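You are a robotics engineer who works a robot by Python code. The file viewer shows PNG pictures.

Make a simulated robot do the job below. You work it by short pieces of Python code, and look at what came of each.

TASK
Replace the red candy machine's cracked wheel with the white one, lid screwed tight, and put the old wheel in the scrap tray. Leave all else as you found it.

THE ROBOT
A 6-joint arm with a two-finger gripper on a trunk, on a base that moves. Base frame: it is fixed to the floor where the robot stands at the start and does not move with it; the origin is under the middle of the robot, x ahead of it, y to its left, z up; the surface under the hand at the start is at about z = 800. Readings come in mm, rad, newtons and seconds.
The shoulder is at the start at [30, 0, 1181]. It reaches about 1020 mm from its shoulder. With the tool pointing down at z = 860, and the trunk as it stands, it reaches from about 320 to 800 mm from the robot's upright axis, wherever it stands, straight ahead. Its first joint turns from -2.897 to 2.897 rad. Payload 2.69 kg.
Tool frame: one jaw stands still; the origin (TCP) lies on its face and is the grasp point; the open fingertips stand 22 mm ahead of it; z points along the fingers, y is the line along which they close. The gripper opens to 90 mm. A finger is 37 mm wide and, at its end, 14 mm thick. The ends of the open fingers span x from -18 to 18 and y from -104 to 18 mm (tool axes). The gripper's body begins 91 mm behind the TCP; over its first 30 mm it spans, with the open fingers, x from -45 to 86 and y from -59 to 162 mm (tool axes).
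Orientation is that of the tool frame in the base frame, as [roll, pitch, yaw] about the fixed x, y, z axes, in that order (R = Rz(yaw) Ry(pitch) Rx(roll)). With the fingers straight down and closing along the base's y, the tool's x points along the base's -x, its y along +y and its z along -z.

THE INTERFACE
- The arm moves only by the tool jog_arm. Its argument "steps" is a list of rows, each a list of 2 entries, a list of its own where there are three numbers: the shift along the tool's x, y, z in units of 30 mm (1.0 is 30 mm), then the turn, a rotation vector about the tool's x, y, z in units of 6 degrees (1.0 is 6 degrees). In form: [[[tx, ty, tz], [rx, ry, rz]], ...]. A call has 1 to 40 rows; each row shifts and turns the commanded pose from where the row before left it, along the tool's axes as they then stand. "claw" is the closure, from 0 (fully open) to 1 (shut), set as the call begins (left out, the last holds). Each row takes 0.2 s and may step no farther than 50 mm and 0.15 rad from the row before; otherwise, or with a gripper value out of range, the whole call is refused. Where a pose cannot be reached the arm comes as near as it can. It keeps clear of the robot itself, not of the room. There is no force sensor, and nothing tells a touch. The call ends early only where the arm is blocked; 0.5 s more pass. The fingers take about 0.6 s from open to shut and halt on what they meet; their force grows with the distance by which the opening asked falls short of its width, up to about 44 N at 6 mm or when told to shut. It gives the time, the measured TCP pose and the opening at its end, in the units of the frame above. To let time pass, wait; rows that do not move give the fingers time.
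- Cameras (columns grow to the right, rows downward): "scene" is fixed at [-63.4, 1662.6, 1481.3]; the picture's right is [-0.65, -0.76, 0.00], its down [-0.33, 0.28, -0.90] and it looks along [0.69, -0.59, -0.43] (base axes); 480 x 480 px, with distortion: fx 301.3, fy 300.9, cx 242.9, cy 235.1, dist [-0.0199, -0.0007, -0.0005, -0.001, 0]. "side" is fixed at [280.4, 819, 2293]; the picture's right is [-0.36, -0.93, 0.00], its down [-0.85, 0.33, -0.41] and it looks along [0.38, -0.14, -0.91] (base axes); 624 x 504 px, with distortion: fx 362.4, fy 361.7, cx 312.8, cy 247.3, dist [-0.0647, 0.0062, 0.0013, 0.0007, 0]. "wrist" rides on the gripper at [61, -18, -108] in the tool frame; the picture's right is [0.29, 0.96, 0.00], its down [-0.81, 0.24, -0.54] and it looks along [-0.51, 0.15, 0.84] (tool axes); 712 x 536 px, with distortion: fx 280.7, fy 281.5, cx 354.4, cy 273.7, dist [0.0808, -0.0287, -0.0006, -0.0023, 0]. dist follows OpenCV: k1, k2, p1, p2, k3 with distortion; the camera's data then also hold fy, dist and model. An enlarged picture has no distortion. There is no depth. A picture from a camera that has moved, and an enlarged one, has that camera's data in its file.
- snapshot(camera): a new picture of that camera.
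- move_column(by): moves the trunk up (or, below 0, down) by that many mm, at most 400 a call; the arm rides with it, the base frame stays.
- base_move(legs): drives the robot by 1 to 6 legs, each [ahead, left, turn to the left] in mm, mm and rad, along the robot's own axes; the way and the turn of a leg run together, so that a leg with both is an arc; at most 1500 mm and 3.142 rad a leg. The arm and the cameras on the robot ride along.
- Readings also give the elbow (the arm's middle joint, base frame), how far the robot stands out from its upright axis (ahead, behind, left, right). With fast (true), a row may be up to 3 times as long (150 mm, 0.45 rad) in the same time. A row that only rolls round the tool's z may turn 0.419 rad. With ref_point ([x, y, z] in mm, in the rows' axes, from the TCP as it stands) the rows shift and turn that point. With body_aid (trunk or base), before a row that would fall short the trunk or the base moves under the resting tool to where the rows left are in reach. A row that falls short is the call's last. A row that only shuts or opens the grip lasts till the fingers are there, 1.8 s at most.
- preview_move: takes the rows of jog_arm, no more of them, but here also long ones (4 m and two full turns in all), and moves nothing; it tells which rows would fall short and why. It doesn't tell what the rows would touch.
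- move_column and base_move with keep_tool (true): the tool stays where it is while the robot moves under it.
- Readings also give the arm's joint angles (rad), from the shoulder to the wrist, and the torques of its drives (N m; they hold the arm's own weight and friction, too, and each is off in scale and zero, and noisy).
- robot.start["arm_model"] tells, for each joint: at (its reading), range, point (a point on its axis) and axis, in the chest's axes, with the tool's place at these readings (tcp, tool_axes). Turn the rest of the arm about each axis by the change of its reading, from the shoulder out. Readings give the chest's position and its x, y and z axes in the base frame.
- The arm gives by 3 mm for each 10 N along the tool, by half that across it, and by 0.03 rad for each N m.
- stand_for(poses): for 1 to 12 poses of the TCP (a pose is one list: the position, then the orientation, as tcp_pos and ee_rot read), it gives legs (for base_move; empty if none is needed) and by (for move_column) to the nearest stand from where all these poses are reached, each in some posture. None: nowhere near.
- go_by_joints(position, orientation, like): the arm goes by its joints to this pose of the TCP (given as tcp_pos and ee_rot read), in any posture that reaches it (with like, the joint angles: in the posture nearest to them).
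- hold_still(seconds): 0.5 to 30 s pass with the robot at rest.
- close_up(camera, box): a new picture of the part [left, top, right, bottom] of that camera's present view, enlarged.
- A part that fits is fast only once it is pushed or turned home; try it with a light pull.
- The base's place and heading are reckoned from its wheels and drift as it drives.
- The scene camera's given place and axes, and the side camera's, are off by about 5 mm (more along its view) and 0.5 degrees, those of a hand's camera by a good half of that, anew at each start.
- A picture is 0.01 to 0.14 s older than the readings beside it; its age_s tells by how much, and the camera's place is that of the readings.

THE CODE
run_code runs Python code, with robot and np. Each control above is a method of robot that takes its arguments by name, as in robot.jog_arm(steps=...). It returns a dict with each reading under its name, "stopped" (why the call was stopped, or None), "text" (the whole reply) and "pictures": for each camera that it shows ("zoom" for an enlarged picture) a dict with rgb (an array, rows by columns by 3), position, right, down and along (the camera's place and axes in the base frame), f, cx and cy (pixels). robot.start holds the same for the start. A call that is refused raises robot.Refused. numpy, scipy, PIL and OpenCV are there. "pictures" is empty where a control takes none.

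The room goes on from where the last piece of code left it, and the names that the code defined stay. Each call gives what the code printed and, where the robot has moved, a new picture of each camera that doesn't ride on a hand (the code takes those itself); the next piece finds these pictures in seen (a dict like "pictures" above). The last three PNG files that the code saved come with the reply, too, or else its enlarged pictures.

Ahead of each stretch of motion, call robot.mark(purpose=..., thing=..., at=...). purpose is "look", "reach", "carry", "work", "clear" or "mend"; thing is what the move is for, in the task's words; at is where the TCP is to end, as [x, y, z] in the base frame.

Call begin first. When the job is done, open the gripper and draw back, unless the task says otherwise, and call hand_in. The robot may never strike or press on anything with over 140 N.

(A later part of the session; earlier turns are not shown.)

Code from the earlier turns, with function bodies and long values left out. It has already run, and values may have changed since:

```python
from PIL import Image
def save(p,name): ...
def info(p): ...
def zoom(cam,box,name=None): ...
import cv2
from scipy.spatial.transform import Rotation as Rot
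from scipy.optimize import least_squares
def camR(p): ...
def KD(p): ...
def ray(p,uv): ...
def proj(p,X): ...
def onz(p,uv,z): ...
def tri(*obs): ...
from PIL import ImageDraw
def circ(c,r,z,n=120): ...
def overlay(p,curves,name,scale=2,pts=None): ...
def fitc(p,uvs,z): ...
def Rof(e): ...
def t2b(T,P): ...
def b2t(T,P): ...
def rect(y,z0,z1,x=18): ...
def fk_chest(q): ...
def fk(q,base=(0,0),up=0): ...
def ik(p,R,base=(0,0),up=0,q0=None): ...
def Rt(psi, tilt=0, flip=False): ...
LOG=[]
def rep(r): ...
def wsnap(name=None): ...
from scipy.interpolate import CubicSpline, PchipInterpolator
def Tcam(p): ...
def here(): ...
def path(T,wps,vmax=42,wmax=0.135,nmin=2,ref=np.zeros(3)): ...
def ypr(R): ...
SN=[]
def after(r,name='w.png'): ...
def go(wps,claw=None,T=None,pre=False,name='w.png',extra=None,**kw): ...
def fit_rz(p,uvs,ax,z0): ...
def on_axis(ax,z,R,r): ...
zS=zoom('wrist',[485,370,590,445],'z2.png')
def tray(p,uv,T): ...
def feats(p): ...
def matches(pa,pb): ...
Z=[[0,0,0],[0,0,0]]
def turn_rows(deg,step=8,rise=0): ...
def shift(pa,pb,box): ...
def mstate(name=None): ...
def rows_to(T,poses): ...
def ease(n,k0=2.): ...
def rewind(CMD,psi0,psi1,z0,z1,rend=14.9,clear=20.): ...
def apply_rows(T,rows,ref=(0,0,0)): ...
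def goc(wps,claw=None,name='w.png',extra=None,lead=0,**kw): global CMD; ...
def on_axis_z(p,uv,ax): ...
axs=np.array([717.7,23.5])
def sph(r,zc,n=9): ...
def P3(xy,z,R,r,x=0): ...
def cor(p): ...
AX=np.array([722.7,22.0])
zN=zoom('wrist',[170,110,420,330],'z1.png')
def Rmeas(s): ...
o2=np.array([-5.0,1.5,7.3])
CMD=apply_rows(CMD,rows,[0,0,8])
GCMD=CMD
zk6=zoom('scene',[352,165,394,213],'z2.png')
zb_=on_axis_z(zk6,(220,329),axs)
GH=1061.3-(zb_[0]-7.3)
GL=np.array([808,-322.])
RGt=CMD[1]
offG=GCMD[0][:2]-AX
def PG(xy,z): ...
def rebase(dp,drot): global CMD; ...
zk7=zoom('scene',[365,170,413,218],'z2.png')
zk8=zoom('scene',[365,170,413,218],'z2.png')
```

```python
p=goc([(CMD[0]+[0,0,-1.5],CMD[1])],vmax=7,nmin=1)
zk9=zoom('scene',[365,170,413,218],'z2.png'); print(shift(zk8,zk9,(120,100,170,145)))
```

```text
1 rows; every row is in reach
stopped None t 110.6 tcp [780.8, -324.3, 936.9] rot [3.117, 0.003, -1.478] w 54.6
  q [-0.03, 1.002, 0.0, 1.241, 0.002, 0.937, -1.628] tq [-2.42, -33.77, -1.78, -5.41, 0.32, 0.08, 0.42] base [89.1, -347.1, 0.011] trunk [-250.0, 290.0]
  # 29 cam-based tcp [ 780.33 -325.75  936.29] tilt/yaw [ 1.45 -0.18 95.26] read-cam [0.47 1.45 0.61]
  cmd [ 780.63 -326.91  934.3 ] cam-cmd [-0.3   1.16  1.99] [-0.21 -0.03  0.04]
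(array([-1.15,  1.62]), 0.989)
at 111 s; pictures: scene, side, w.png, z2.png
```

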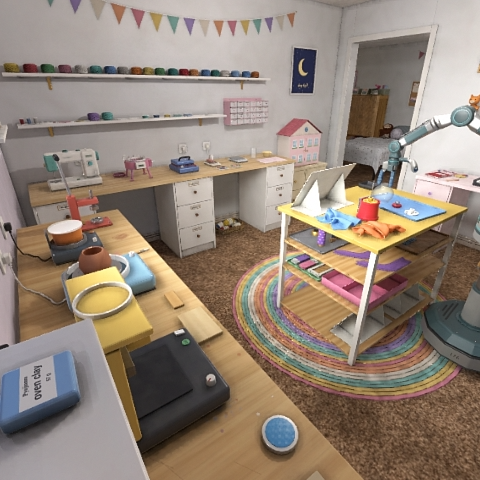

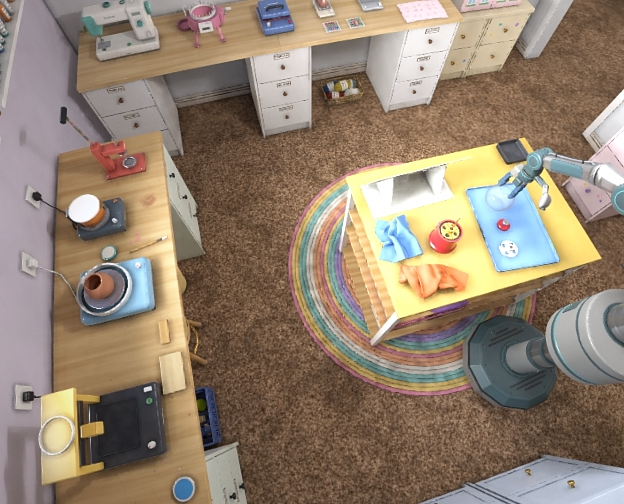

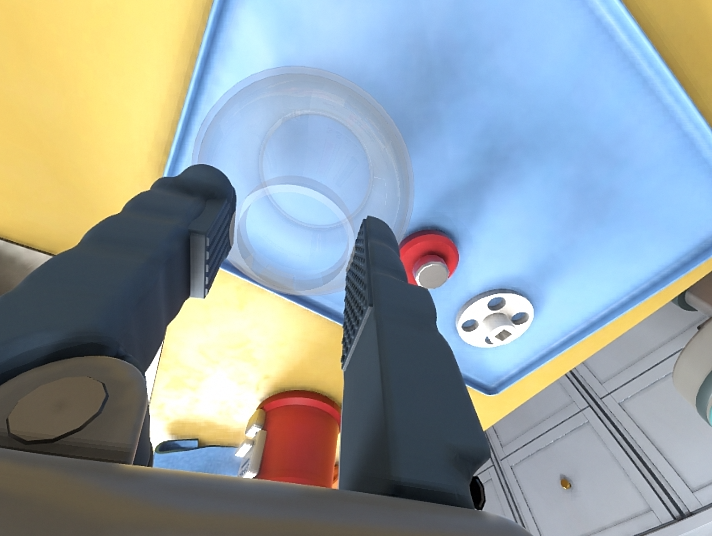

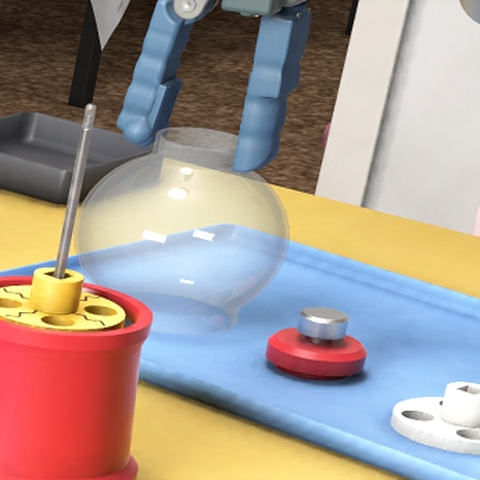

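```python
zq=zoom('scene',[370,178,396,206])
def enh(p,k=3.0):
    a=p['rgb'].astype(np.float32); b=cv2.GaussianBlur(a,(0,0),12); a=cv2.GaussianBlur(a,(0,0),1); q=dict(p); q['rgb']=np.clip(b+(a-b)*k,0,255).astype(np.uint8); return q
T=SN[-1]['T']; c=t2b(T,[0,-27.5,8])[0]; print(c)
overlay(enh(zq),[circ(c,27.5,c[2])+o2,circ(c,46,803)+o2],'z1.png')
zq2=zoom('wrist',[245,95,390,245]); save(enh(zq2),'z2.png')
```

```text
[ 807.5  -323.22  927.6 ]
at 111 s; pictures: z1.png, z2.png
```

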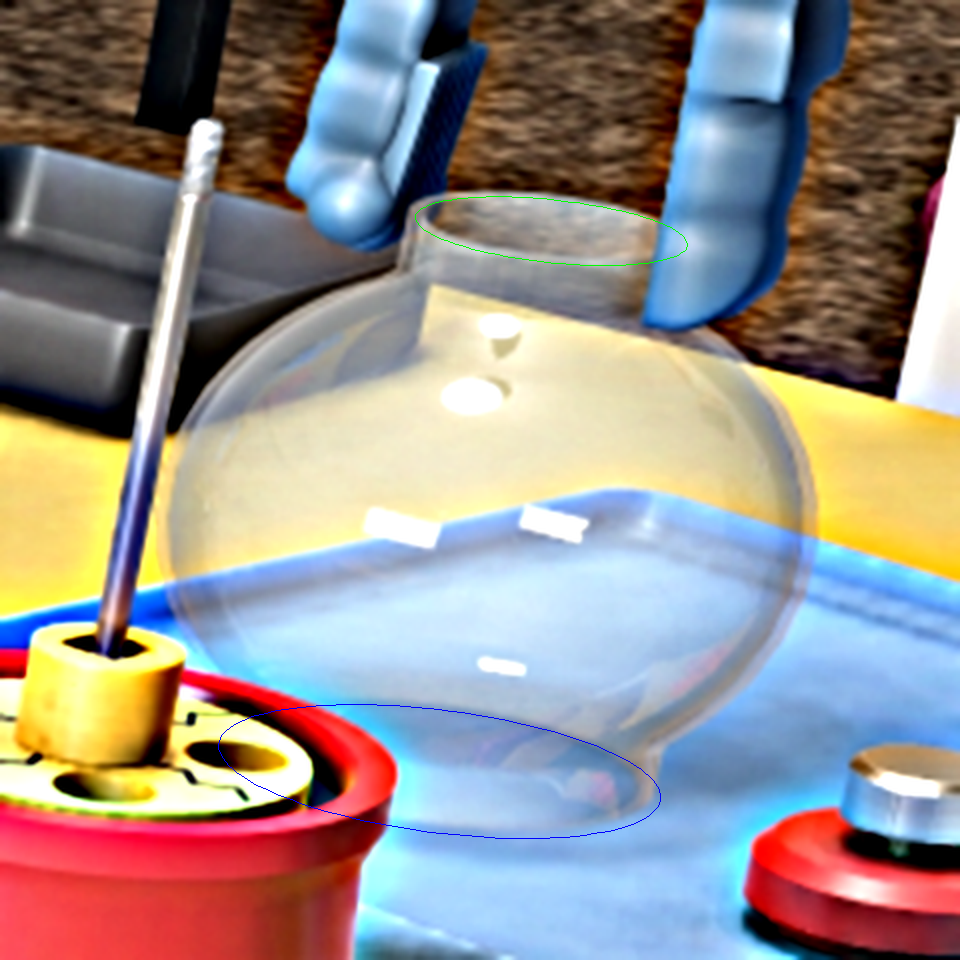

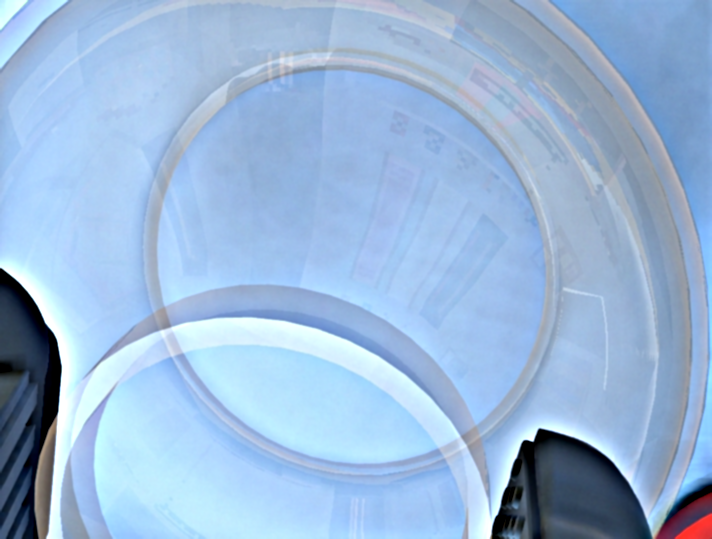

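```python
p=goc([(CMD[0]+[0,0,-2.5],CMD[1])],vmax=7,nmin=1)
zk10=zoom('scene',[365,170,413,218],'z2.png'); print(shift(zk9,zk10,(120,100,170,145)))
```

```text
1 rows; every row is in reach
stopped None t 110.9 tcp [780.8, -324.4, 936.6] rot [3.117, 0.005, -1.478] w 54.6
  q [-0.028, 1.004, 0.0, 1.239, 0.003, 0.937, -1.63] tq [-1.61, -30.99, -1.98, -4.39, 0.32, 0.27, 0.37] base [89.1, -347.1, 0.011] trunk [-250.0, 290.0]
  # 30 cam-based tcp [ 780.38 -325.85  936.13] tilt/yaw [ 1.42 -0.23 95.27] read-cam [0.42 1.45 0.47]
  cmd [ 780.63 -326.91  931.8 ] cam-cmd [-0.25  1.06  4.33] [-0.15 -0.06  0.05]
(array([-0.15, -0.16]), 0.997)
at 111 s; pictures: scene, side, w.png, z2.png
```

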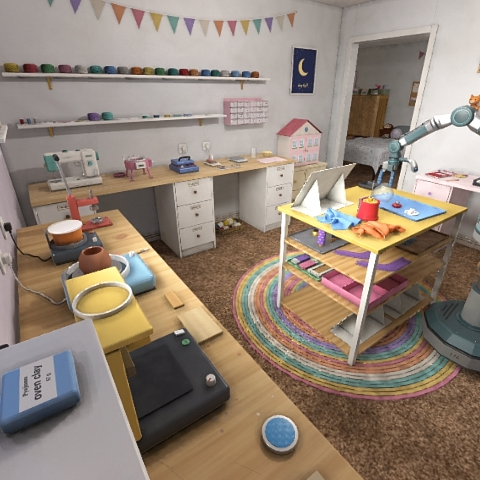

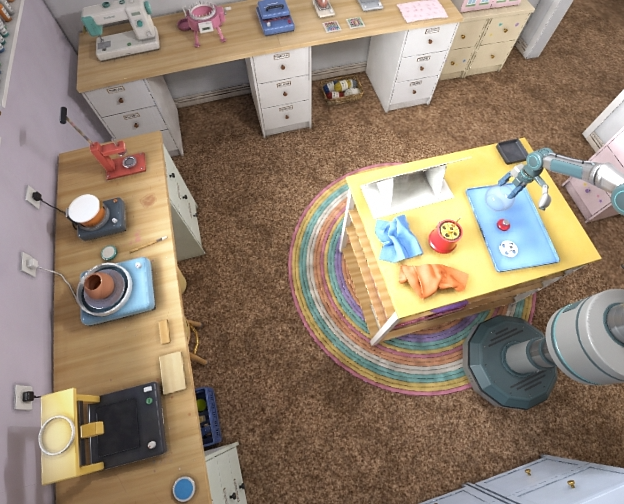

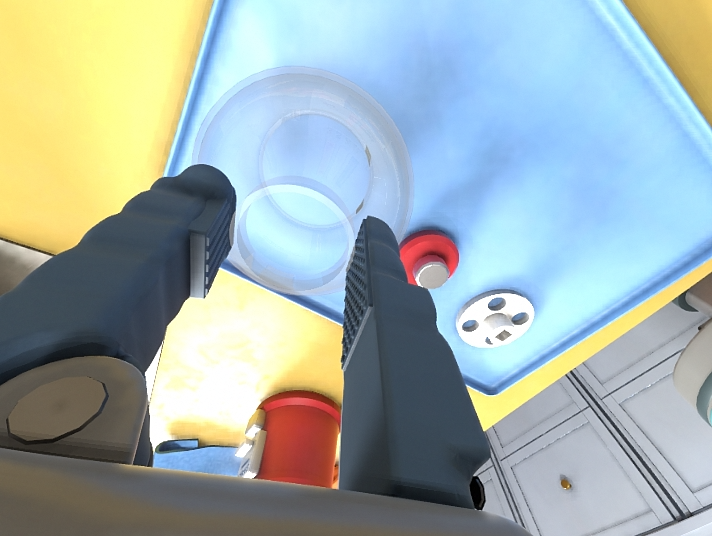

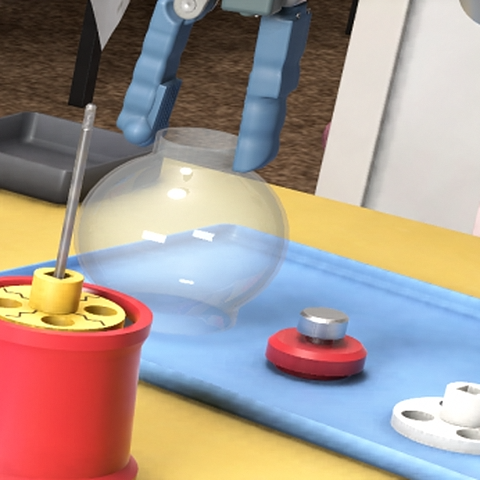

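```python
GLT=SN[-1]['T']; GLCMD=CMD; GL=t2b(GLT,[0,-27.5,8])[0][:2]
q=cor(zS)
print('bottom near edge',[onz(q,u,800)[:2] for u in [(190,115),(360,107),(540,99)]],[onz(q,u,800)[:2] for u in [(143,165),(92,335)]])
for zr_ in (826,830,834):
    print(zr_,[onz(q,u,zr_)[:2] for u in [(225,190),(400,183),(600,175),(186,225),(120,405),(150,428),(490,410),(525,380),(622,200)]])
print('table corner',onz(q,(452,429),800))
def test(p,R,label=''):
    rows=rows_to(CMD,[(np.array(p,float),R)]); t=robot.preview_move(steps=rows)['text']; print(label,t[:260])
for th in (40,45,50,55):
    R=Rt(-14,th); test(P3((1030,-572),836,R,14),R,th)
```

```text
bottom near edge [array([ 993.88, -511.81]), array([1045.7 , -517.65]), array([1100.29, -524.03])] [array([ 981.77, -534.82]), array([ 973.31, -627.94])]
826 [array([ 992.39, -512.07]), array([1043.92, -518.38]), array([1102.5 , -525.55]), array([ 982.63, -527.77]), array([ 971.39, -625.07]), array([ 982.55, -641.14]), array([1093.33, -651.32]), array([1101.42, -635.02]), array([1111.71, -539.63])]
830 [array([ 989.83, -505.77]), array([1040.8 , -512.01]), array([1098.76, -519.1 ]), array([ 980.17, -521.29]), array([ 969.05, -617.55]), array([ 980.09, -633.45]), array([1089.68, -643.53]), array([1097.68, -627.4 ]), array([1107.86, -533.03])]
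834 [array([ 987.26, -499.46]), array([1037.69, -505.64]), array([1095.01, -512.65]), array([ 977.71, -514.82]), array([ 966.71, -610.04]), array([ 977.63, -625.76]), array([1086.03, -635.73]), array([1093.95, -619.78]), array([1104.02, -526.43])]
table corner [1105.8  -712.24  800.  ]
40 would fall short: row 1 (row 1: the arm is stretched; short by 24.0 mm and 0.122 rad; the last pose is in reach with the trunk moved by -150.0 mm; with body_aid the robot looks for a place from which the rows are in reach)
45 would fall short: row 1 (row 1: the arm is stretched; short by 5.0 mm and 0.017 rad; the last pose is in reach with the trunk moved by -50.0 mm; with body_aid the robot looks for a place from which the rows are in reach)
50 every row is in reach
55 would fall short: row 1 (row 1: the arm is stretched; short by 10.0 mm and 0.052 rad; another posture of the arm reaches the last pose; with body_aid the robot looks for a place from which the rows are in reach)
at 111 s; pictures: scene, side
```

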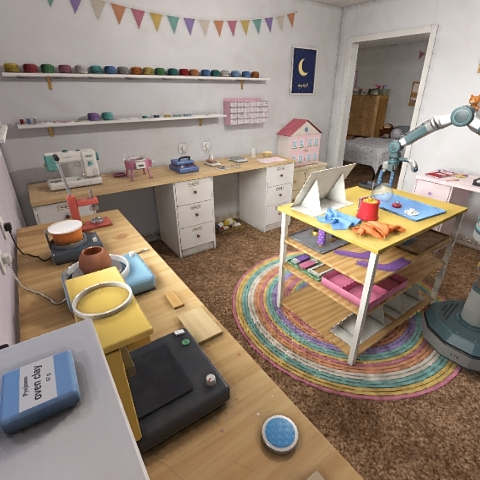

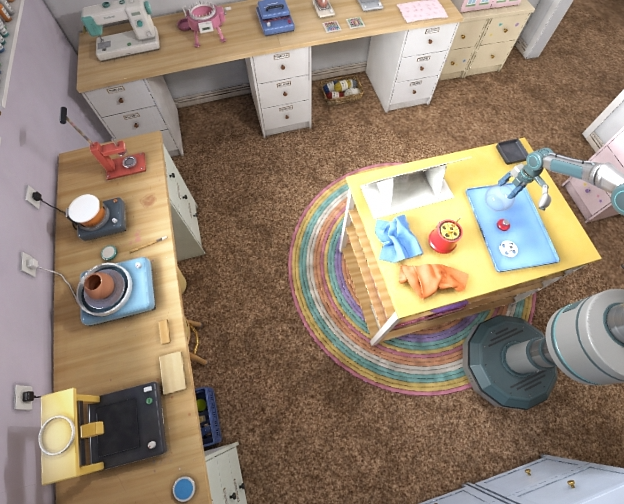

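```python
SC=np.array([1036,-578.])
def boxpts(x,y,z,n=5):
    g=np.stack(np.meshgrid(np.linspace(*x,n),np.linspace(*y,n),np.linspace(*z,n*2),indexing='ij'),-1).reshape(-1,3); return g
def hand_pts(wd):
    return dict(fix=boxpts((-18.5,18.5),(0,18),(-91,22)),mov=boxpts((-24,24),(-wd-20,-wd),(-91,18)),body=boxpts((-45,45),(-66,45),(-240,-91),7),
                cam=boxpts((40,86),(-40,5),(-135,-88)),lamp=boxpts((-35,35),(45,165),(-175,-88),6))
def dcyl(P,c,r,z0,z1):
    dr=np.linalg.norm(P[:,:2]-c,axis=1)-r; dz=np.maximum(z0-P[:,2],P[:,2]-z1)
    return np.where((dr<0)&(dz<0),np.maximum(dr,dz),np.hypot(np.maximum(dr,0),np.maximum(dz,0)))
OBS=dict(base=(AX,63,800,910),rod=(AX,3,900,1030),globe=(GL,68,803,928),lid=(np.array([690,-288.5]),30,803,840),table=(np.array([780,-180.]),900,0,803))
def check(T,rows,wd,ref=(0,0,0),skip=(),extra=None):
    best={}
    H=hand_pts(wd); H.update(extra or {})
    for i in range(1,len(rows)+1):
        for fr in (0.5,1):
            rr=rows[:i-1]+[[list(np.array(rows[i-1][0])*fr),list(np.array(rows[i-1][1])*fr)]]
            Tt=apply_rows(T,rr,ref)
            for hn,hp in H.items():
                P=t2b(Tt,hp)
                for on,o in OBS.items():
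                    if on in skip: continue
                    d=dcyl(P,*o).min()
                    if d<best.get(on,(1e9,))[0]: best[on]=(round(float(d),1),hn,i)
    print(best)
J1=np.array([118.5,-346.8])
def azim(p): return np.degrees(np.arctan2(p[1]-J1[1],p[0]-J1[0]))
TH=50.; PSW=32.5; RW=Rt(PSW,TH)
G0=P3(AX,936.5,RW,14.3)
pre=P3(AX,936.5,RW,23)-RW[:,2]*48
far=P3(AX,936.5,RW,23)-RW[:,2]*115
mid=np.array([700,-170,1020.])
def Rtr(p,tilt,roll): return Rt(azim(p),tilt)@Rot.from_euler('z',-roll,degrees=True).as_matrix()
wps=[(CMD[0]+[-3,0,42],CMD[1]),(mid,Rtr(mid,22,45)),(far,Rtr(far,46,0)),(pre,RW)]
rows=path(CMD,wps); print(len(rows),robot.preview_move(steps=rows)['text']); check(CMD,rows[3:] and rows,64,skip=())
check(apply_rows(CMD,rows[:4]),rows[4:],64)
q=np.array(LOG[-1]['joint angles'])
for i in range(1,len(rows)+1):
    Tt=apply_rows(CMD,rows[:i]); q,e=ik(Tt[0]+[13,3,-9],Tt[1],(89,-347),0,q); print(i,Tt[0].round(0),q,round(e,1))
```

```text
15 would fall short: row 10, 11, 12 (row 10: the arm can't take that pose from this posture; short by 17.0 mm and 0.052 rad; another posture of the arm reaches the last pose; with body_aid the robot looks for a place from which the rows are in reach)
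{'base': (27.4, 'mov', 15), 'rod': (21.4, 'fix', 15), 'globe': (-13.2, 'fix', 1), 'lid': (87.1, 'fix', 1), 'table': (111.8, 'fix', 1)}
{'base': (27.4, 'mov', 11), 'rod': (21.4, 'fix', 11), 'globe': (53.4, 'fix', 1), 'lid': (140.1, 'fix', 1), 'table': (134.4, 'mov', 11)}
1 [ 780. -327.  942.] [-0.03  0.99  0.    1.24  0.01  0.94 -1.63] 0.0
2 [ 778. -327.  969.] [-0.03  0.95  0.    1.25  0.01  0.97 -1.63] 0.0
3 [ 771. -319.  987.] [-0.03  0.87  0.    1.35  0.05  0.89 -1.56] 0.0
4 [ 757. -294. 1001.] [-0.06  0.79  0.    1.48  0.09  0.76 -1.45] 0.0
5 [ 739. -257. 1011.] [-0.12  0.71  0.    1.62  0.12  0.62 -1.31] 0.0
6 [ 720. -216. 1017.] [-0.19  0.65  0.    1.73  0.12  0.48 -1.13] 0.0
7 [ 703. -178. 1020.] [-0.28  0.61  0.    1.83  0.04  0.34 -0.87] 0.0
8 [ 688. -145. 1020.] [-0.33  0.58  0.    1.9   0.14  0.23 -0.81] 0.0
9 [ 672. -109. 1019.] [-0.38  0.57  0.    1.96  0.54  0.11 -1.05] 0.0
10 [ 655.  -73. 1017.] [-0.44  0.57  0.    2.02  2.25  0.07 -2.6 ] 0.0
11 [ 643.  -40. 1015.] [-0.5   0.58  0.    2.06  2.8   0.19 -3.  ] 5.0
12 [ 636.  -12. 1011.] [-0.53  0.61  0.    2.07  2.86  0.31 -2.94] 15.6
13 [650.   9. 995.] [-0.53  0.68  0.    2.02  2.86  0.38 -2.91] 24.4
14 [672.  19. 974.] [-0.53  0.76  0.    1.95  2.86  0.42 -2.91] 26.5
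15 [679.  22. 967.] [-0.52  0.79  0.    1.92  2.86  0.43 -2.92] 27.0
at 111 s; pictures: scene, side
```

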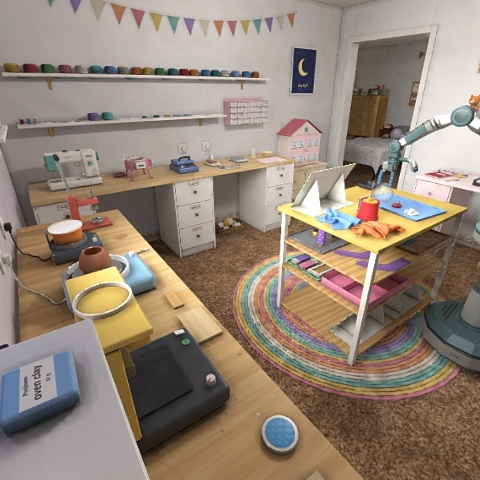

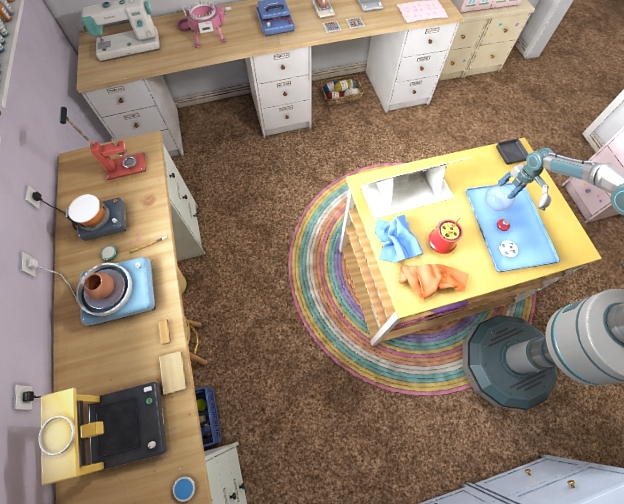

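```python
def Rpar(p,tilt,roll,dh): return Rt(azim(p)+dh,tilt)@Rot.from_euler('z',-roll,degrees=True).as_matrix()
def path2(T,par0,wps,vmax=42,wmax=0.135,Rend=None,k0=2.5):
    # wps: (p,tilt,roll,dh); the start's and end's small residual turns are blended out
    K=[np.r_[T[0],par0]]+[np.r_[np.array(w[0],float),w[1:]] for w in wps]; K=np.array(K)
    Rk=[Rpar(k[:3],*k[3:]) for k in K]
    d=[max(np.linalg.norm(K[i+1,:3]-K[i,:3])/vmax,Rot.from_matrix(Rk[i+1]@Rk[i].T).magnitude()/wmax,1e-3) for i in range(len(wps))]
    s=np.r_[0,np.cumsum(d)]; f=PchipInterpolator(s,K)
    e0=Rot.from_matrix(T[1]@Rk[0].T).as_rotvec(); e1=Rot.from_matrix(Rend@Rk[-1].T).as_rotvec() if Rend is not None else np.zeros(3)
    n=max(2,int(np.ceil(s[-1])))
    while True:
        u=np.clip(ease(n,k0)*s[-1],0,s[-1]); poses=[]
        for x in u:
            k=f(x); a=max(0,1-x/min(4,s[-1])); b=max(0,1-(s[-1]-x)/min(4,s[-1]))
            poses.append((k[:3],Rot.from_rotvec(a*e0+b*e1).as_matrix()@Rpar(k[:3],*k[3:])))
        rows=rows_to(T,poses); A=np.array(rows)
        if np.linalg.norm(A[:,0],axis=1).max()*30<min(49,vmax*1.15) and np.radians(np.linalg.norm(A[:,1],axis=1).max()*6)<0.148: return rows,poses
        n+=1
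def showq(poses,up=0):
    q=np.array(LOG[-1]['joint angles'])
    for i,Tt in enumerate(poses):
        q,e=ik(Tt[0]+[13*np.cos(np.radians(azim(Tt[0]))),13*np.sin(np.radians(azim(Tt[0]))),-9],Tt[1],(89,-347),up,q); print(i+1,Tt[0].round(0),q,round(e,1))
def run(rows,end,claw=None,name='w.png',**kw):
    global CMD
    a=dict(steps=rows,**kw)
    if claw is not None: a['claw']=claw
    r=robot.jog_arm(**a); CMD=end
    p=after(r,name); print('  cmd',CMD[0],'cam-cmd',SN[-1]['T'][0]-CMD[0],np.degrees(Rot.from_matrix(SN[-1]['T'][1]@CMD[1].T).as_rotvec())); return p
PSW=azim(G0); RW=Rt(PSW,TH); print(PSW)
pre=P3(AX,936.5,RW,23)-RW[:,2]*48; far=P3(AX,936.5,RW,23)-RW[:,2]*115
roll0=95.2-azim(CMD[0])
wps=[(CMD[0]+[-3,0,42],0,roll0,0),(mid,22,45,0),(far,46,0,0),(pre,TH,0,PSW-azim(pre))]
rows,poses=path2(CMD,(0,roll0,0),wps); print(len(rows),robot.preview_move(steps=rows)['text']); check(poses[2],rows[3:],64); showq(poses)
```

```text
32.55718312099193
19 every row is in reach
{'base': (27.4, 'mov', 16), 'rod': (21.4, 'fix', 16), 'globe': (36.1, 'fix', 1), 'lid': (128.6, 'fix', 1), 'table': (134.4, 'mov', 16)}
1 [ 780. -327.  939.] [-0.03  1.    0.    1.24  0.01  0.93 -1.64] 0.0
2 [ 779. -327.  962.] [-0.03  0.96  0.    1.25  0.01  0.95 -1.64] 0.0
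3 [ 775. -325.  980.] [-0.03  0.92  0.    1.28  0.    0.96 -1.62] 0.0
4 [ 767. -313.  992.] [-0.05  0.86  0.    1.35  0.    0.9  -1.55] 0.0
5 [ 756. -291. 1002.] [-0.09  0.8   0.    1.46  0.    0.8  -1.43] 0.0
6 [ 742. -262. 1009.] [-0.14  0.73  0.    1.57  0.    0.68 -1.28] 0.0
7 [ 727. -231. 1015.] [-0.19  0.67  0.    1.68 -0.    0.55 -1.11] 0.0
8 [ 713. -200. 1019.] [-0.24  0.63  0.    1.77 -0.    0.43 -0.94] 0.0
9 [ 701. -172. 1020.] [-0.29  0.6   0.    1.84 -0.    0.32 -0.8 ] 0.0
10 [ 690. -147. 1020.] [-0.34  0.58  0.    1.9  -0.    0.22 -0.66] 0.0
11 [ 677. -120. 1019.] [-0.39  0.57  0.    1.96 -0.    0.1  -0.5 ] 0.0
12 [ 664.  -93. 1018.] [-0.44  0.56  0.    2.01  0.04 -0.01 -0.4 ] 0.0
13 [ 653.  -66. 1017.] [-0.48  0.57  0.    2.05  0.   -0.12 -0.21] 0.0
14 [ 643.  -42. 1015.] [-0.53  0.58  0.    2.08  0.   -0.23 -0.09] 0.0
15 [ 638.  -20. 1013.] [-0.56  0.6   0.    2.09  0.   -0.31 -0.02] 0.0
16 [ 637.   -2. 1009.] [-0.59  0.63  0.    2.08  0.   -0.38 -0.  ] 0.0
17 [656.  12. 989.] [-0.59  0.71  0.    2.02  0.02 -0.43 -0.01] 0.0
18 [674.  19. 973.] [-0.59  0.77  0.    1.96  0.03 -0.46 -0.01] 0.0
19 [679.  22. 967.] [-0.59  0.79  0.    1.94  0.03 -0.46 -0.02] 0.0
at 111 s; pictures: scene, side
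```

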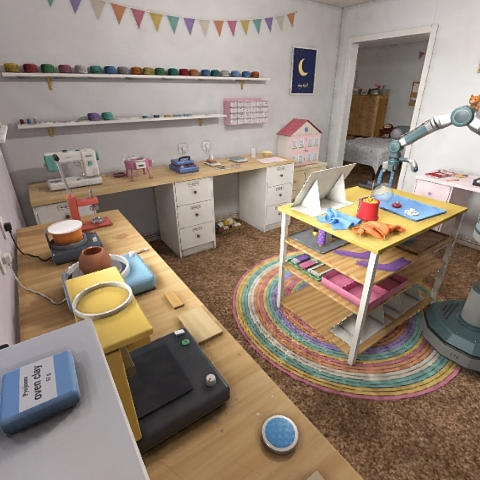

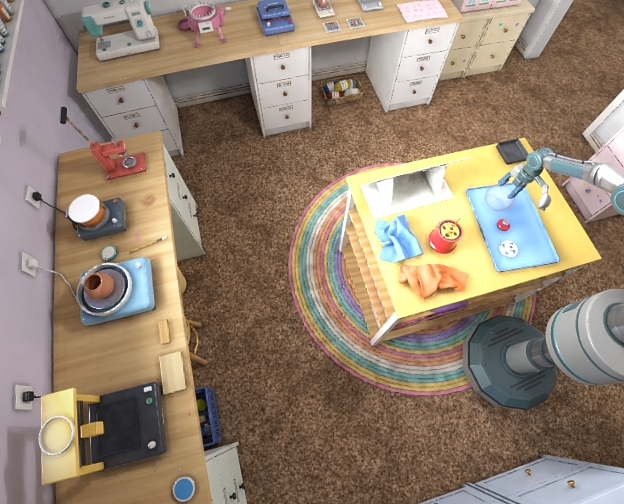

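```python
robot.mark(purpose='clear',thing="the glass globe",at=list(CMD[0]+[-3,0,42]))
r=robot.jog_arm(steps=[Z],claw=0.28)
robot.mark(purpose='reach',thing="the cracked wheel's hub",at=list(G0))
p=run(rows,poses[-1])
zH=zoom('wrist',[180,100,430,330],'z1.png'); zk=zoom('scene',[350,170,400,226],'z2.png')
```

```text
stopped None t 116.3 tcp [679.2, 24.3, 969.7] rot [-3.139, 0.873, -2.577] w 64.9
  q [-0.574, 0.782, 0.0, 1.939, 0.019, -0.442, 0.0] tq [-1.92, -27.17, -1.88, -2.66, 0.35, -1.27, 0.46] base [89.1, -347.1, 0.011] trunk [-250.0, 290.0]
  # 31 cam-based tcp [679.94  25.6  969.28] tilt/yaw [ -0.25 -49.96  32.42] read-cam [-0.74 -1.3   0.42]
  cmd [679.33  21.6  967.35] cam-cmd [0.61 4.   1.92] [-0.16 -0.06 -0.33]
at 116 s; pictures: scene, side, w.png, z1.png, z2.png
```

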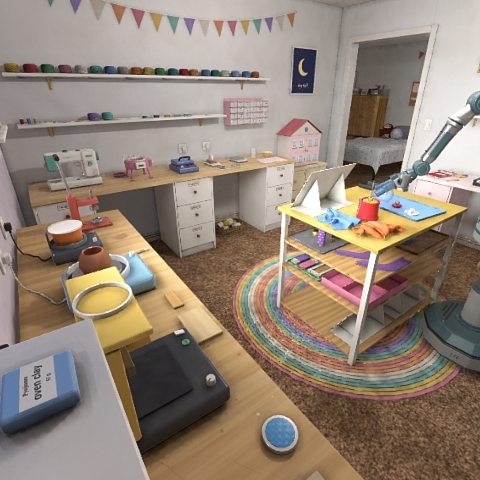

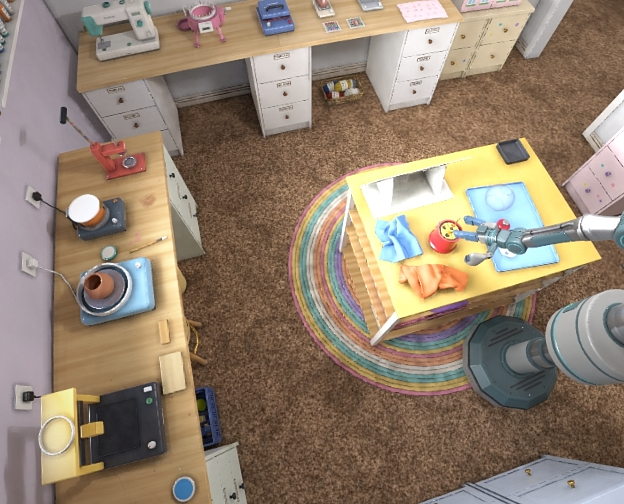

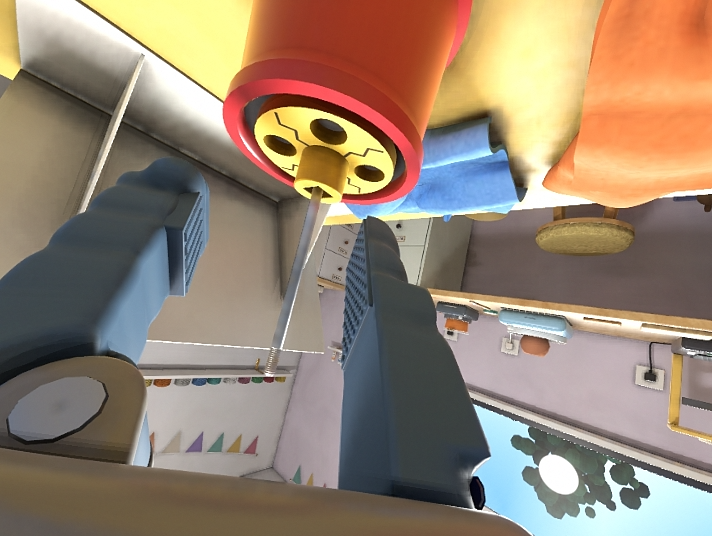

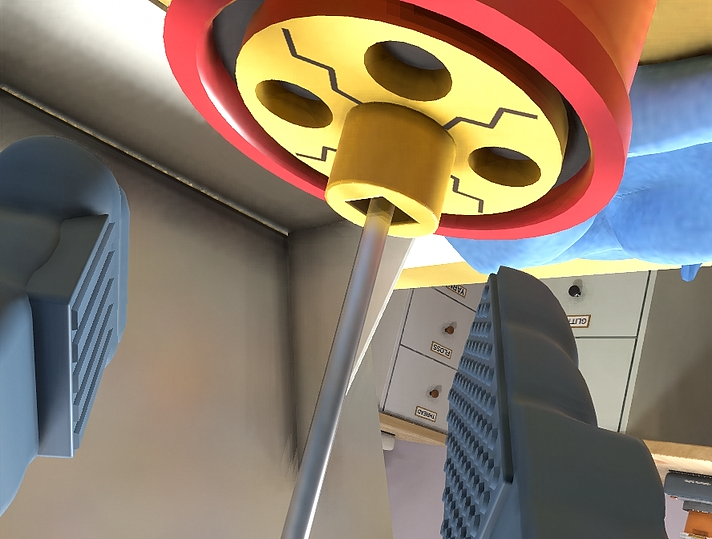

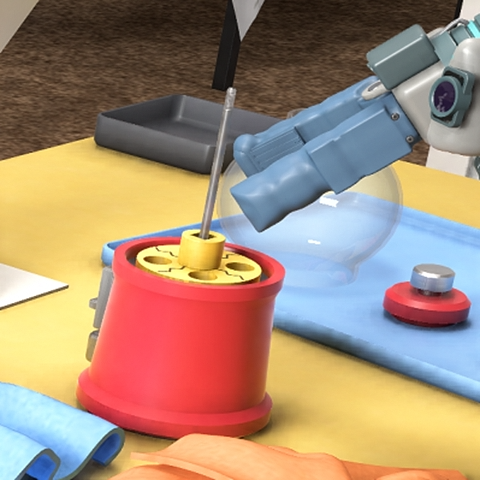

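```python
from scipy.ndimage import map_coordinates, gaussian_filter
def ring(r,z,c=(0,0),a0=0,a1=360,n=None):
    n=n or max(12,int(abs(a1-a0)/360*r*3)); t=np.radians(np.linspace(a0,a1,n,endpoint=(a1-a0)<360))
    return np.c_[c[0]+r*np.cos(t),c[1]+r*np.sin(t),np.full(n,z)],np.c_[-np.sin(t),np.cos(t),np.zeros(n)]
def seg(a,b,n=6):
    a,b=np.array(a,float),np.array(b,float); u=(np.arange(n)+.5)/n; return a+np.outer(u,b-a),np.tile((b-a)/np.linalg.norm(b-a),(n,1))
DIM=dict(rd=39.9,Rh=26.35,rh=9.2,rb=14.1,hb=20.,sq=9.5)
def wheel_model(d=None):
    d=d or DIM
    parts=[ring(d['rd'],0,n=90),ring(d['rb'],d['hb'],n=40)]+[ring(d['rh'],0,(d['Rh']*np.cos(a),d['Rh']*np.sin(a)),n=24) for a in np.radians([0,90,180,270])]
    cs=[(d['sq']*np.cos(a),d['sq']*np.sin(a),d['hb']) for a in np.radians([0,90,180,270,360])]
    parts+=[seg(cs[i],cs[i+1]) for i in range(4)]
    return np.vstack([p[0] for p in parts]),np.vstack([p[1] for p in parts])
def poseT(x): return np.array(x[:3]),Rot.from_euler('xy',x[4:6],degrees=True).as_matrix()@Rot.from_euler('z',x[3],degrees=True).as_matrix()
def hub_hidden(P,camloc,rb=14.1,hb=20):
    out=np.zeros(len(P),bool)
    for u in np.linspace(0.02,1,30):
        Q=P+(camloc-P)*(u*hb/np.maximum(camloc[2]-P[:,2],1e-3))[:,None]
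        out|=(np.linalg.norm(Q[:,:2],axis=1)<rb+0.5)&(Q[:,2]<hb-0.2)&(P[:,2]<hb-1)
    return out
def edgefit(p,x0,model=wheel_model,free=(0,1,2,3,4,5),search=(10,6,3,2),mask=None,hide=True,name=None,prior=None,thr=3):
    img=gaussian_filter(p['rgb'].astype(np.float32),(1.0,1.0,0)); H,W=img.shape[:2]; x=np.array(x0,float); free=list(free)
    P,Tg=model()
    for s in search:
        T=poseT(x); Xw=t2b(T,P); uv=proj(p,Xw); tv=proj(p,t2b(T,P+0.2*Tg))-uv; tv/=np.linalg.norm(tv,axis=1)[:,None]; nv=np.c_[-tv[:,1],tv[:,0]]
        ok=(uv[:,0]>s+2)&(uv[:,0]<W-s-3)&(uv[:,1]>s+2)&(uv[:,1]<H-s-3)
        if hide: ok&=~hub_hidden(P,b2t(T,p['position'])[0])
        if mask is not None: ok&=mask(uv)
        o=np.arange(-s-.5,s+.51,0.25); S=uv[:,None]+o[None,:,None]*nv[:,None]
        V=np.stack([map_coordinates(img[...,c],[S[...,1],S[...,0]],order=1) for c in range(3)],-1)
        G=np.linalg.norm(V[:,4:]-V[:,:-4],axis=-1); oo=o[2:-2]; Gw=G*np.exp(-(oo/(1.3*s))**2)
        k=Gw.argmax(1); ok&=(G[np.arange(len(k)),k]>thr)&(k>0)&(k<len(oo)-1); tg=uv+oo[k][:,None]*nv
        def f(v):
            y=x.copy(); y[free]=v; r=((proj(p,t2b(poseT(y),P[ok]))-tg[ok])*nv[ok]).sum(1)
            if prior is not None: r=np.r_[r,(y-np.array(x0))/np.array(prior)]
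            return r
        res=least_squares(f,x[free],loss='cauchy',f_scale=max(0.7,s/4)); x[free]=res.x
    if name: 
        im=Image.fromarray(p['rgb']).resize((W*2,H*2),Image.LANCZOS); d=ImageDraw.Draw(im); uv=proj(p,t2b(poseT(x),P))
        for u,o_ in zip((uv+.5)*2,ok): d.ellipse([u[0]-1.5,u[1]-1.5,u[0]+1.5,u[1]+1.5],fill='lime' if o_ else 'magenta')
        im.save(name)
    return x,round(float(np.median(np.abs(res.fun))),2),int(ok.sum())
print(edgefit(cor(zN),[721.4,20.1,906.5,34.3,0,0],free=(0,1,2,3),name='z2.png'))
zH2=zoom('wrist',[215,55,430,225])
xo,e,n=edgefit(cor(zH2),[722.7,22,906.5,34.3,0,0],free=(0,1,2,3),search=(20,12,6,3,2),name='z1.png'); print(xo,e,n)
T=SN[-1]['T']; print('hub top in tool',b2t(T,xo[:3]+[0,0,20]))
```

```text
(array([721.33,  20.3 , 906.4 ,  34.19,   0.  ,   0.  ]), 0.26, 228)
[722.26  23.81 905.26  34.04   0.     0.  ] 0.48 209
hub top in tool [[ 11.34 -23.95  55.03]]
at 116 s; pictures: z2.png, z1.png
```

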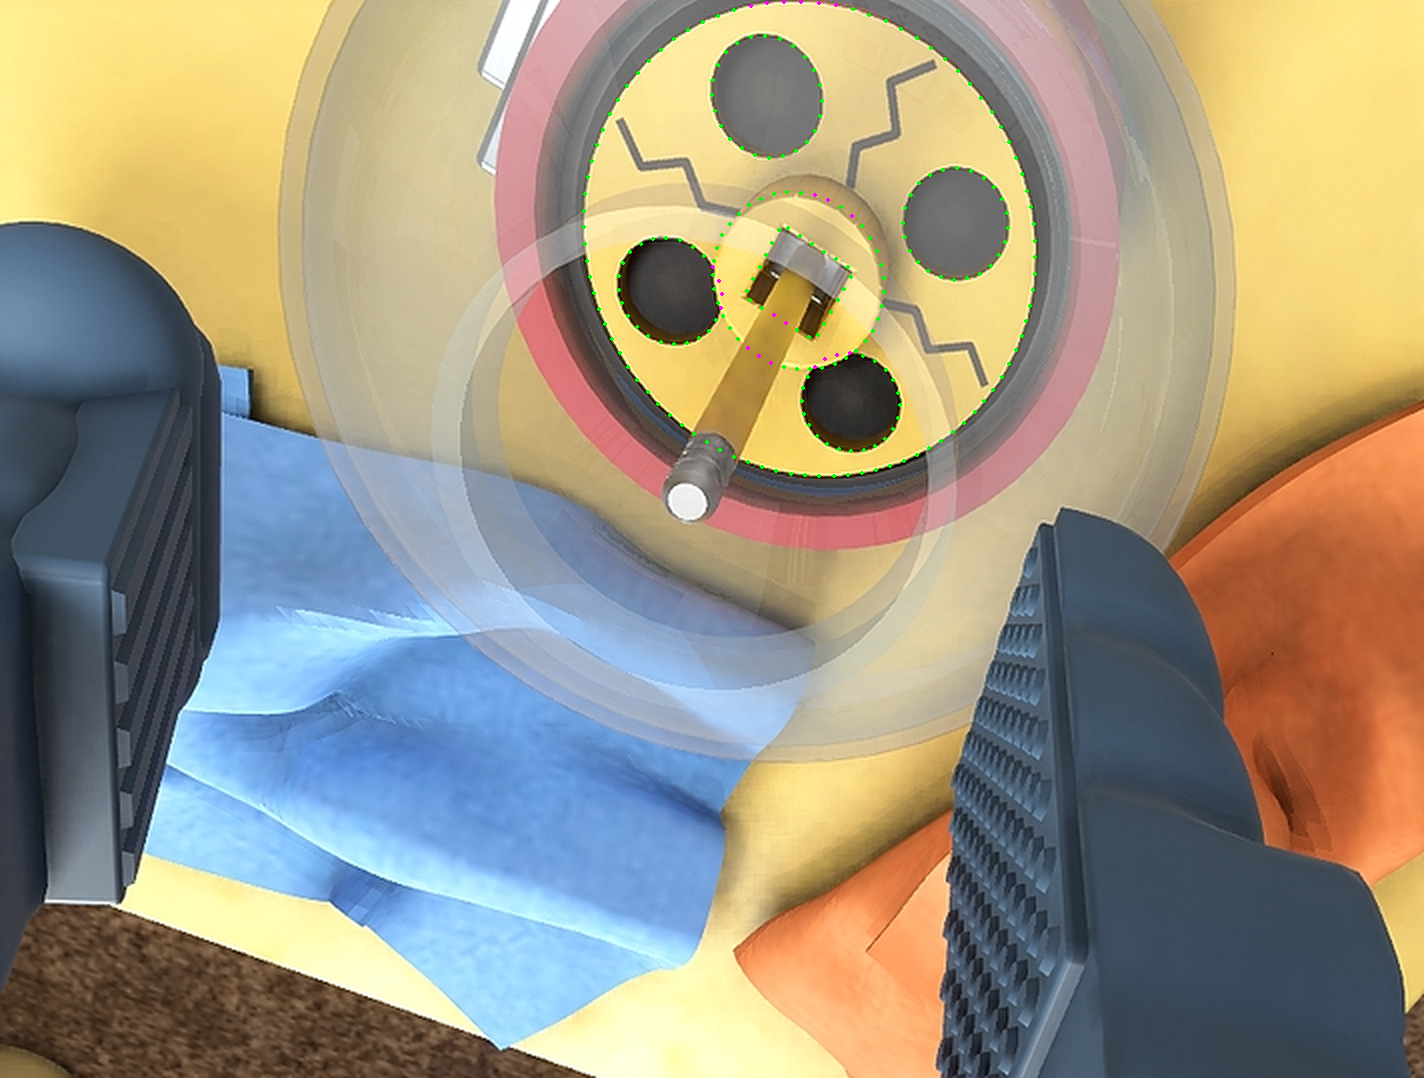

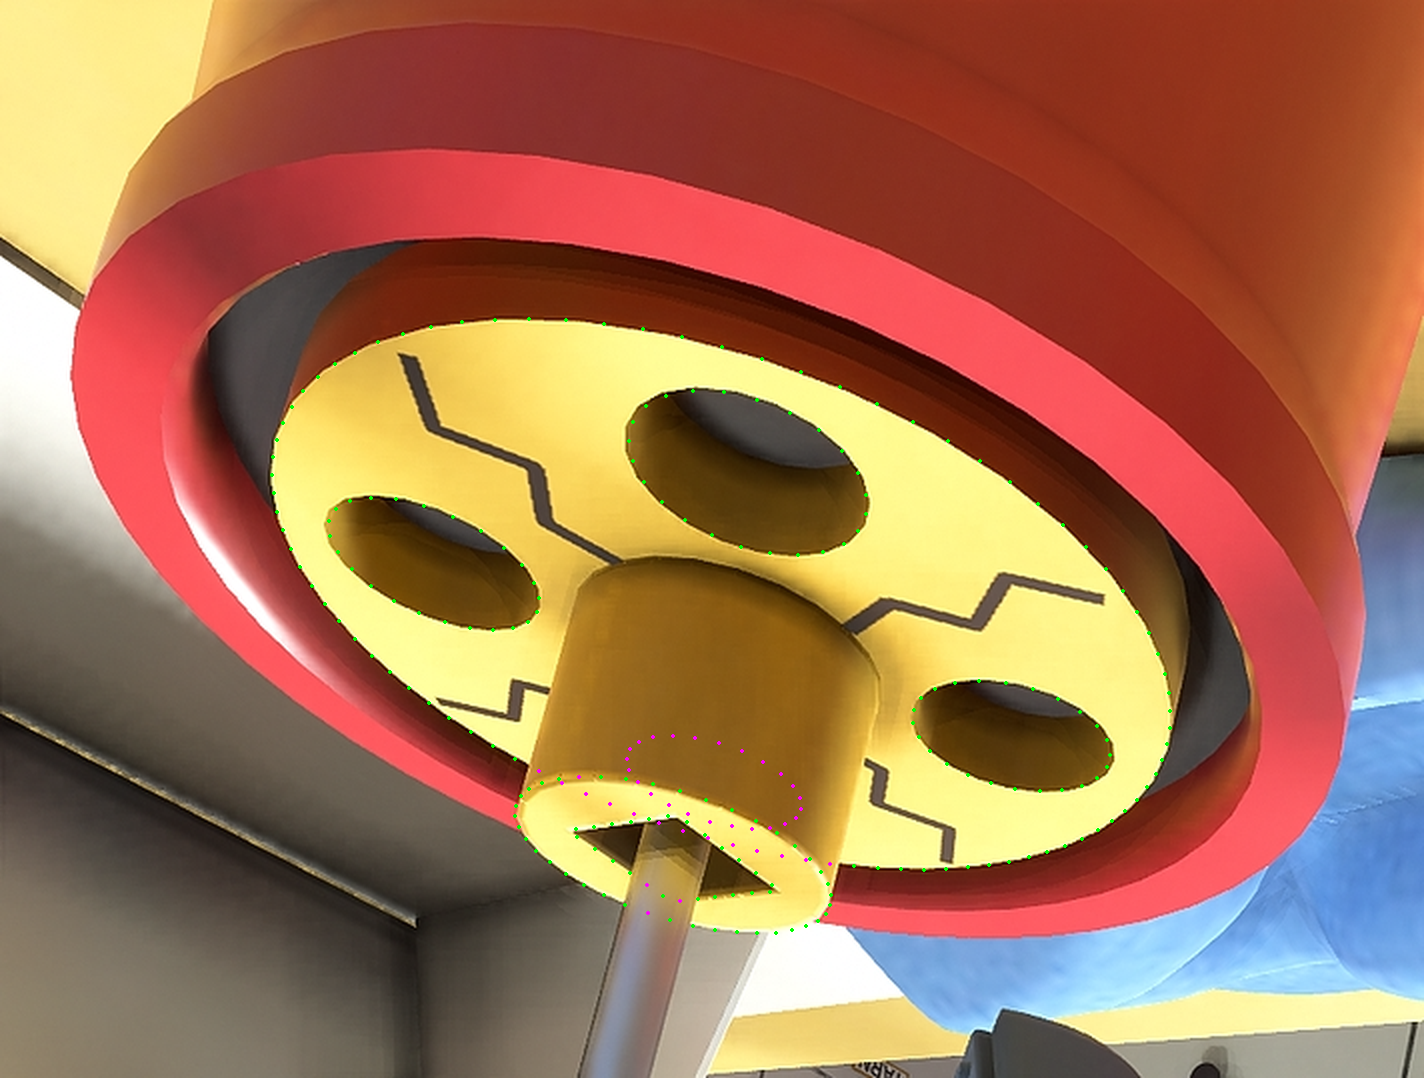

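```python
hub=b2t(T,xo[:3]+[0,0,20])[0]; want=np.array([7.0,-14.5,7.2]); d=hub-want; print(d)
rebase([0.2,3.0,2.0],[-0.1,-0.05,-0.2])
R=CMD[1]
wps=[(CMD[0]+R@(d*[1,0.6,0.75]),R),(CMD[0]+R@d,R)]
p=goc(wps,claw=0.5,vmax=12)
zH3=zoom('wrist',[190,90,450,300])
T=SN[-1]['T']
xo2,e,n=edgefit(cor(zH3),xo,free=(0,1,2,3),search=(14,8,4,2),name='z1.png'); print(xo2,e,n,'hub top in tool',b2t(T,xo2[:3]+[0,0,20]))
zk=zoom('scene',[356,180,386,210],'z2.png')
```

```text
[ 4.34 -9.45 47.83]
7 rows; every row is in reach
stopped None t 118.3 tcp [714.0, 35.0, 935.6] rot [-3.136, 0.871, -2.574] w 44.8
  q [-0.555, 0.899, 0.0, 1.81, -0.009, -0.428, 0.012] tq [-1.94, -29.26, -1.97, -2.99, 0.41, -1.24, 0.45] base [89.1, -347.1, 0.011] trunk [-250.0, 290.0]
  # 32 cam-based tcp [714.18  33.77 935.68] tilt/yaw [ -0.39 -50.02  32.46] read-cam [-0.18  1.23 -0.08]
  cmd [713.22  34.67 935.29] cam-cmd [ 0.96 -0.9   0.39] [-0.1 -0.1 -0.2]
[722.91  22.88 907.06  33.95   0.     0.  ] 0.47 197 hub top in tool [[  5.63 -13.84   6.8 ]]
at 118 s; pictures: scene, side, w.png, z1.png, z2.png
```

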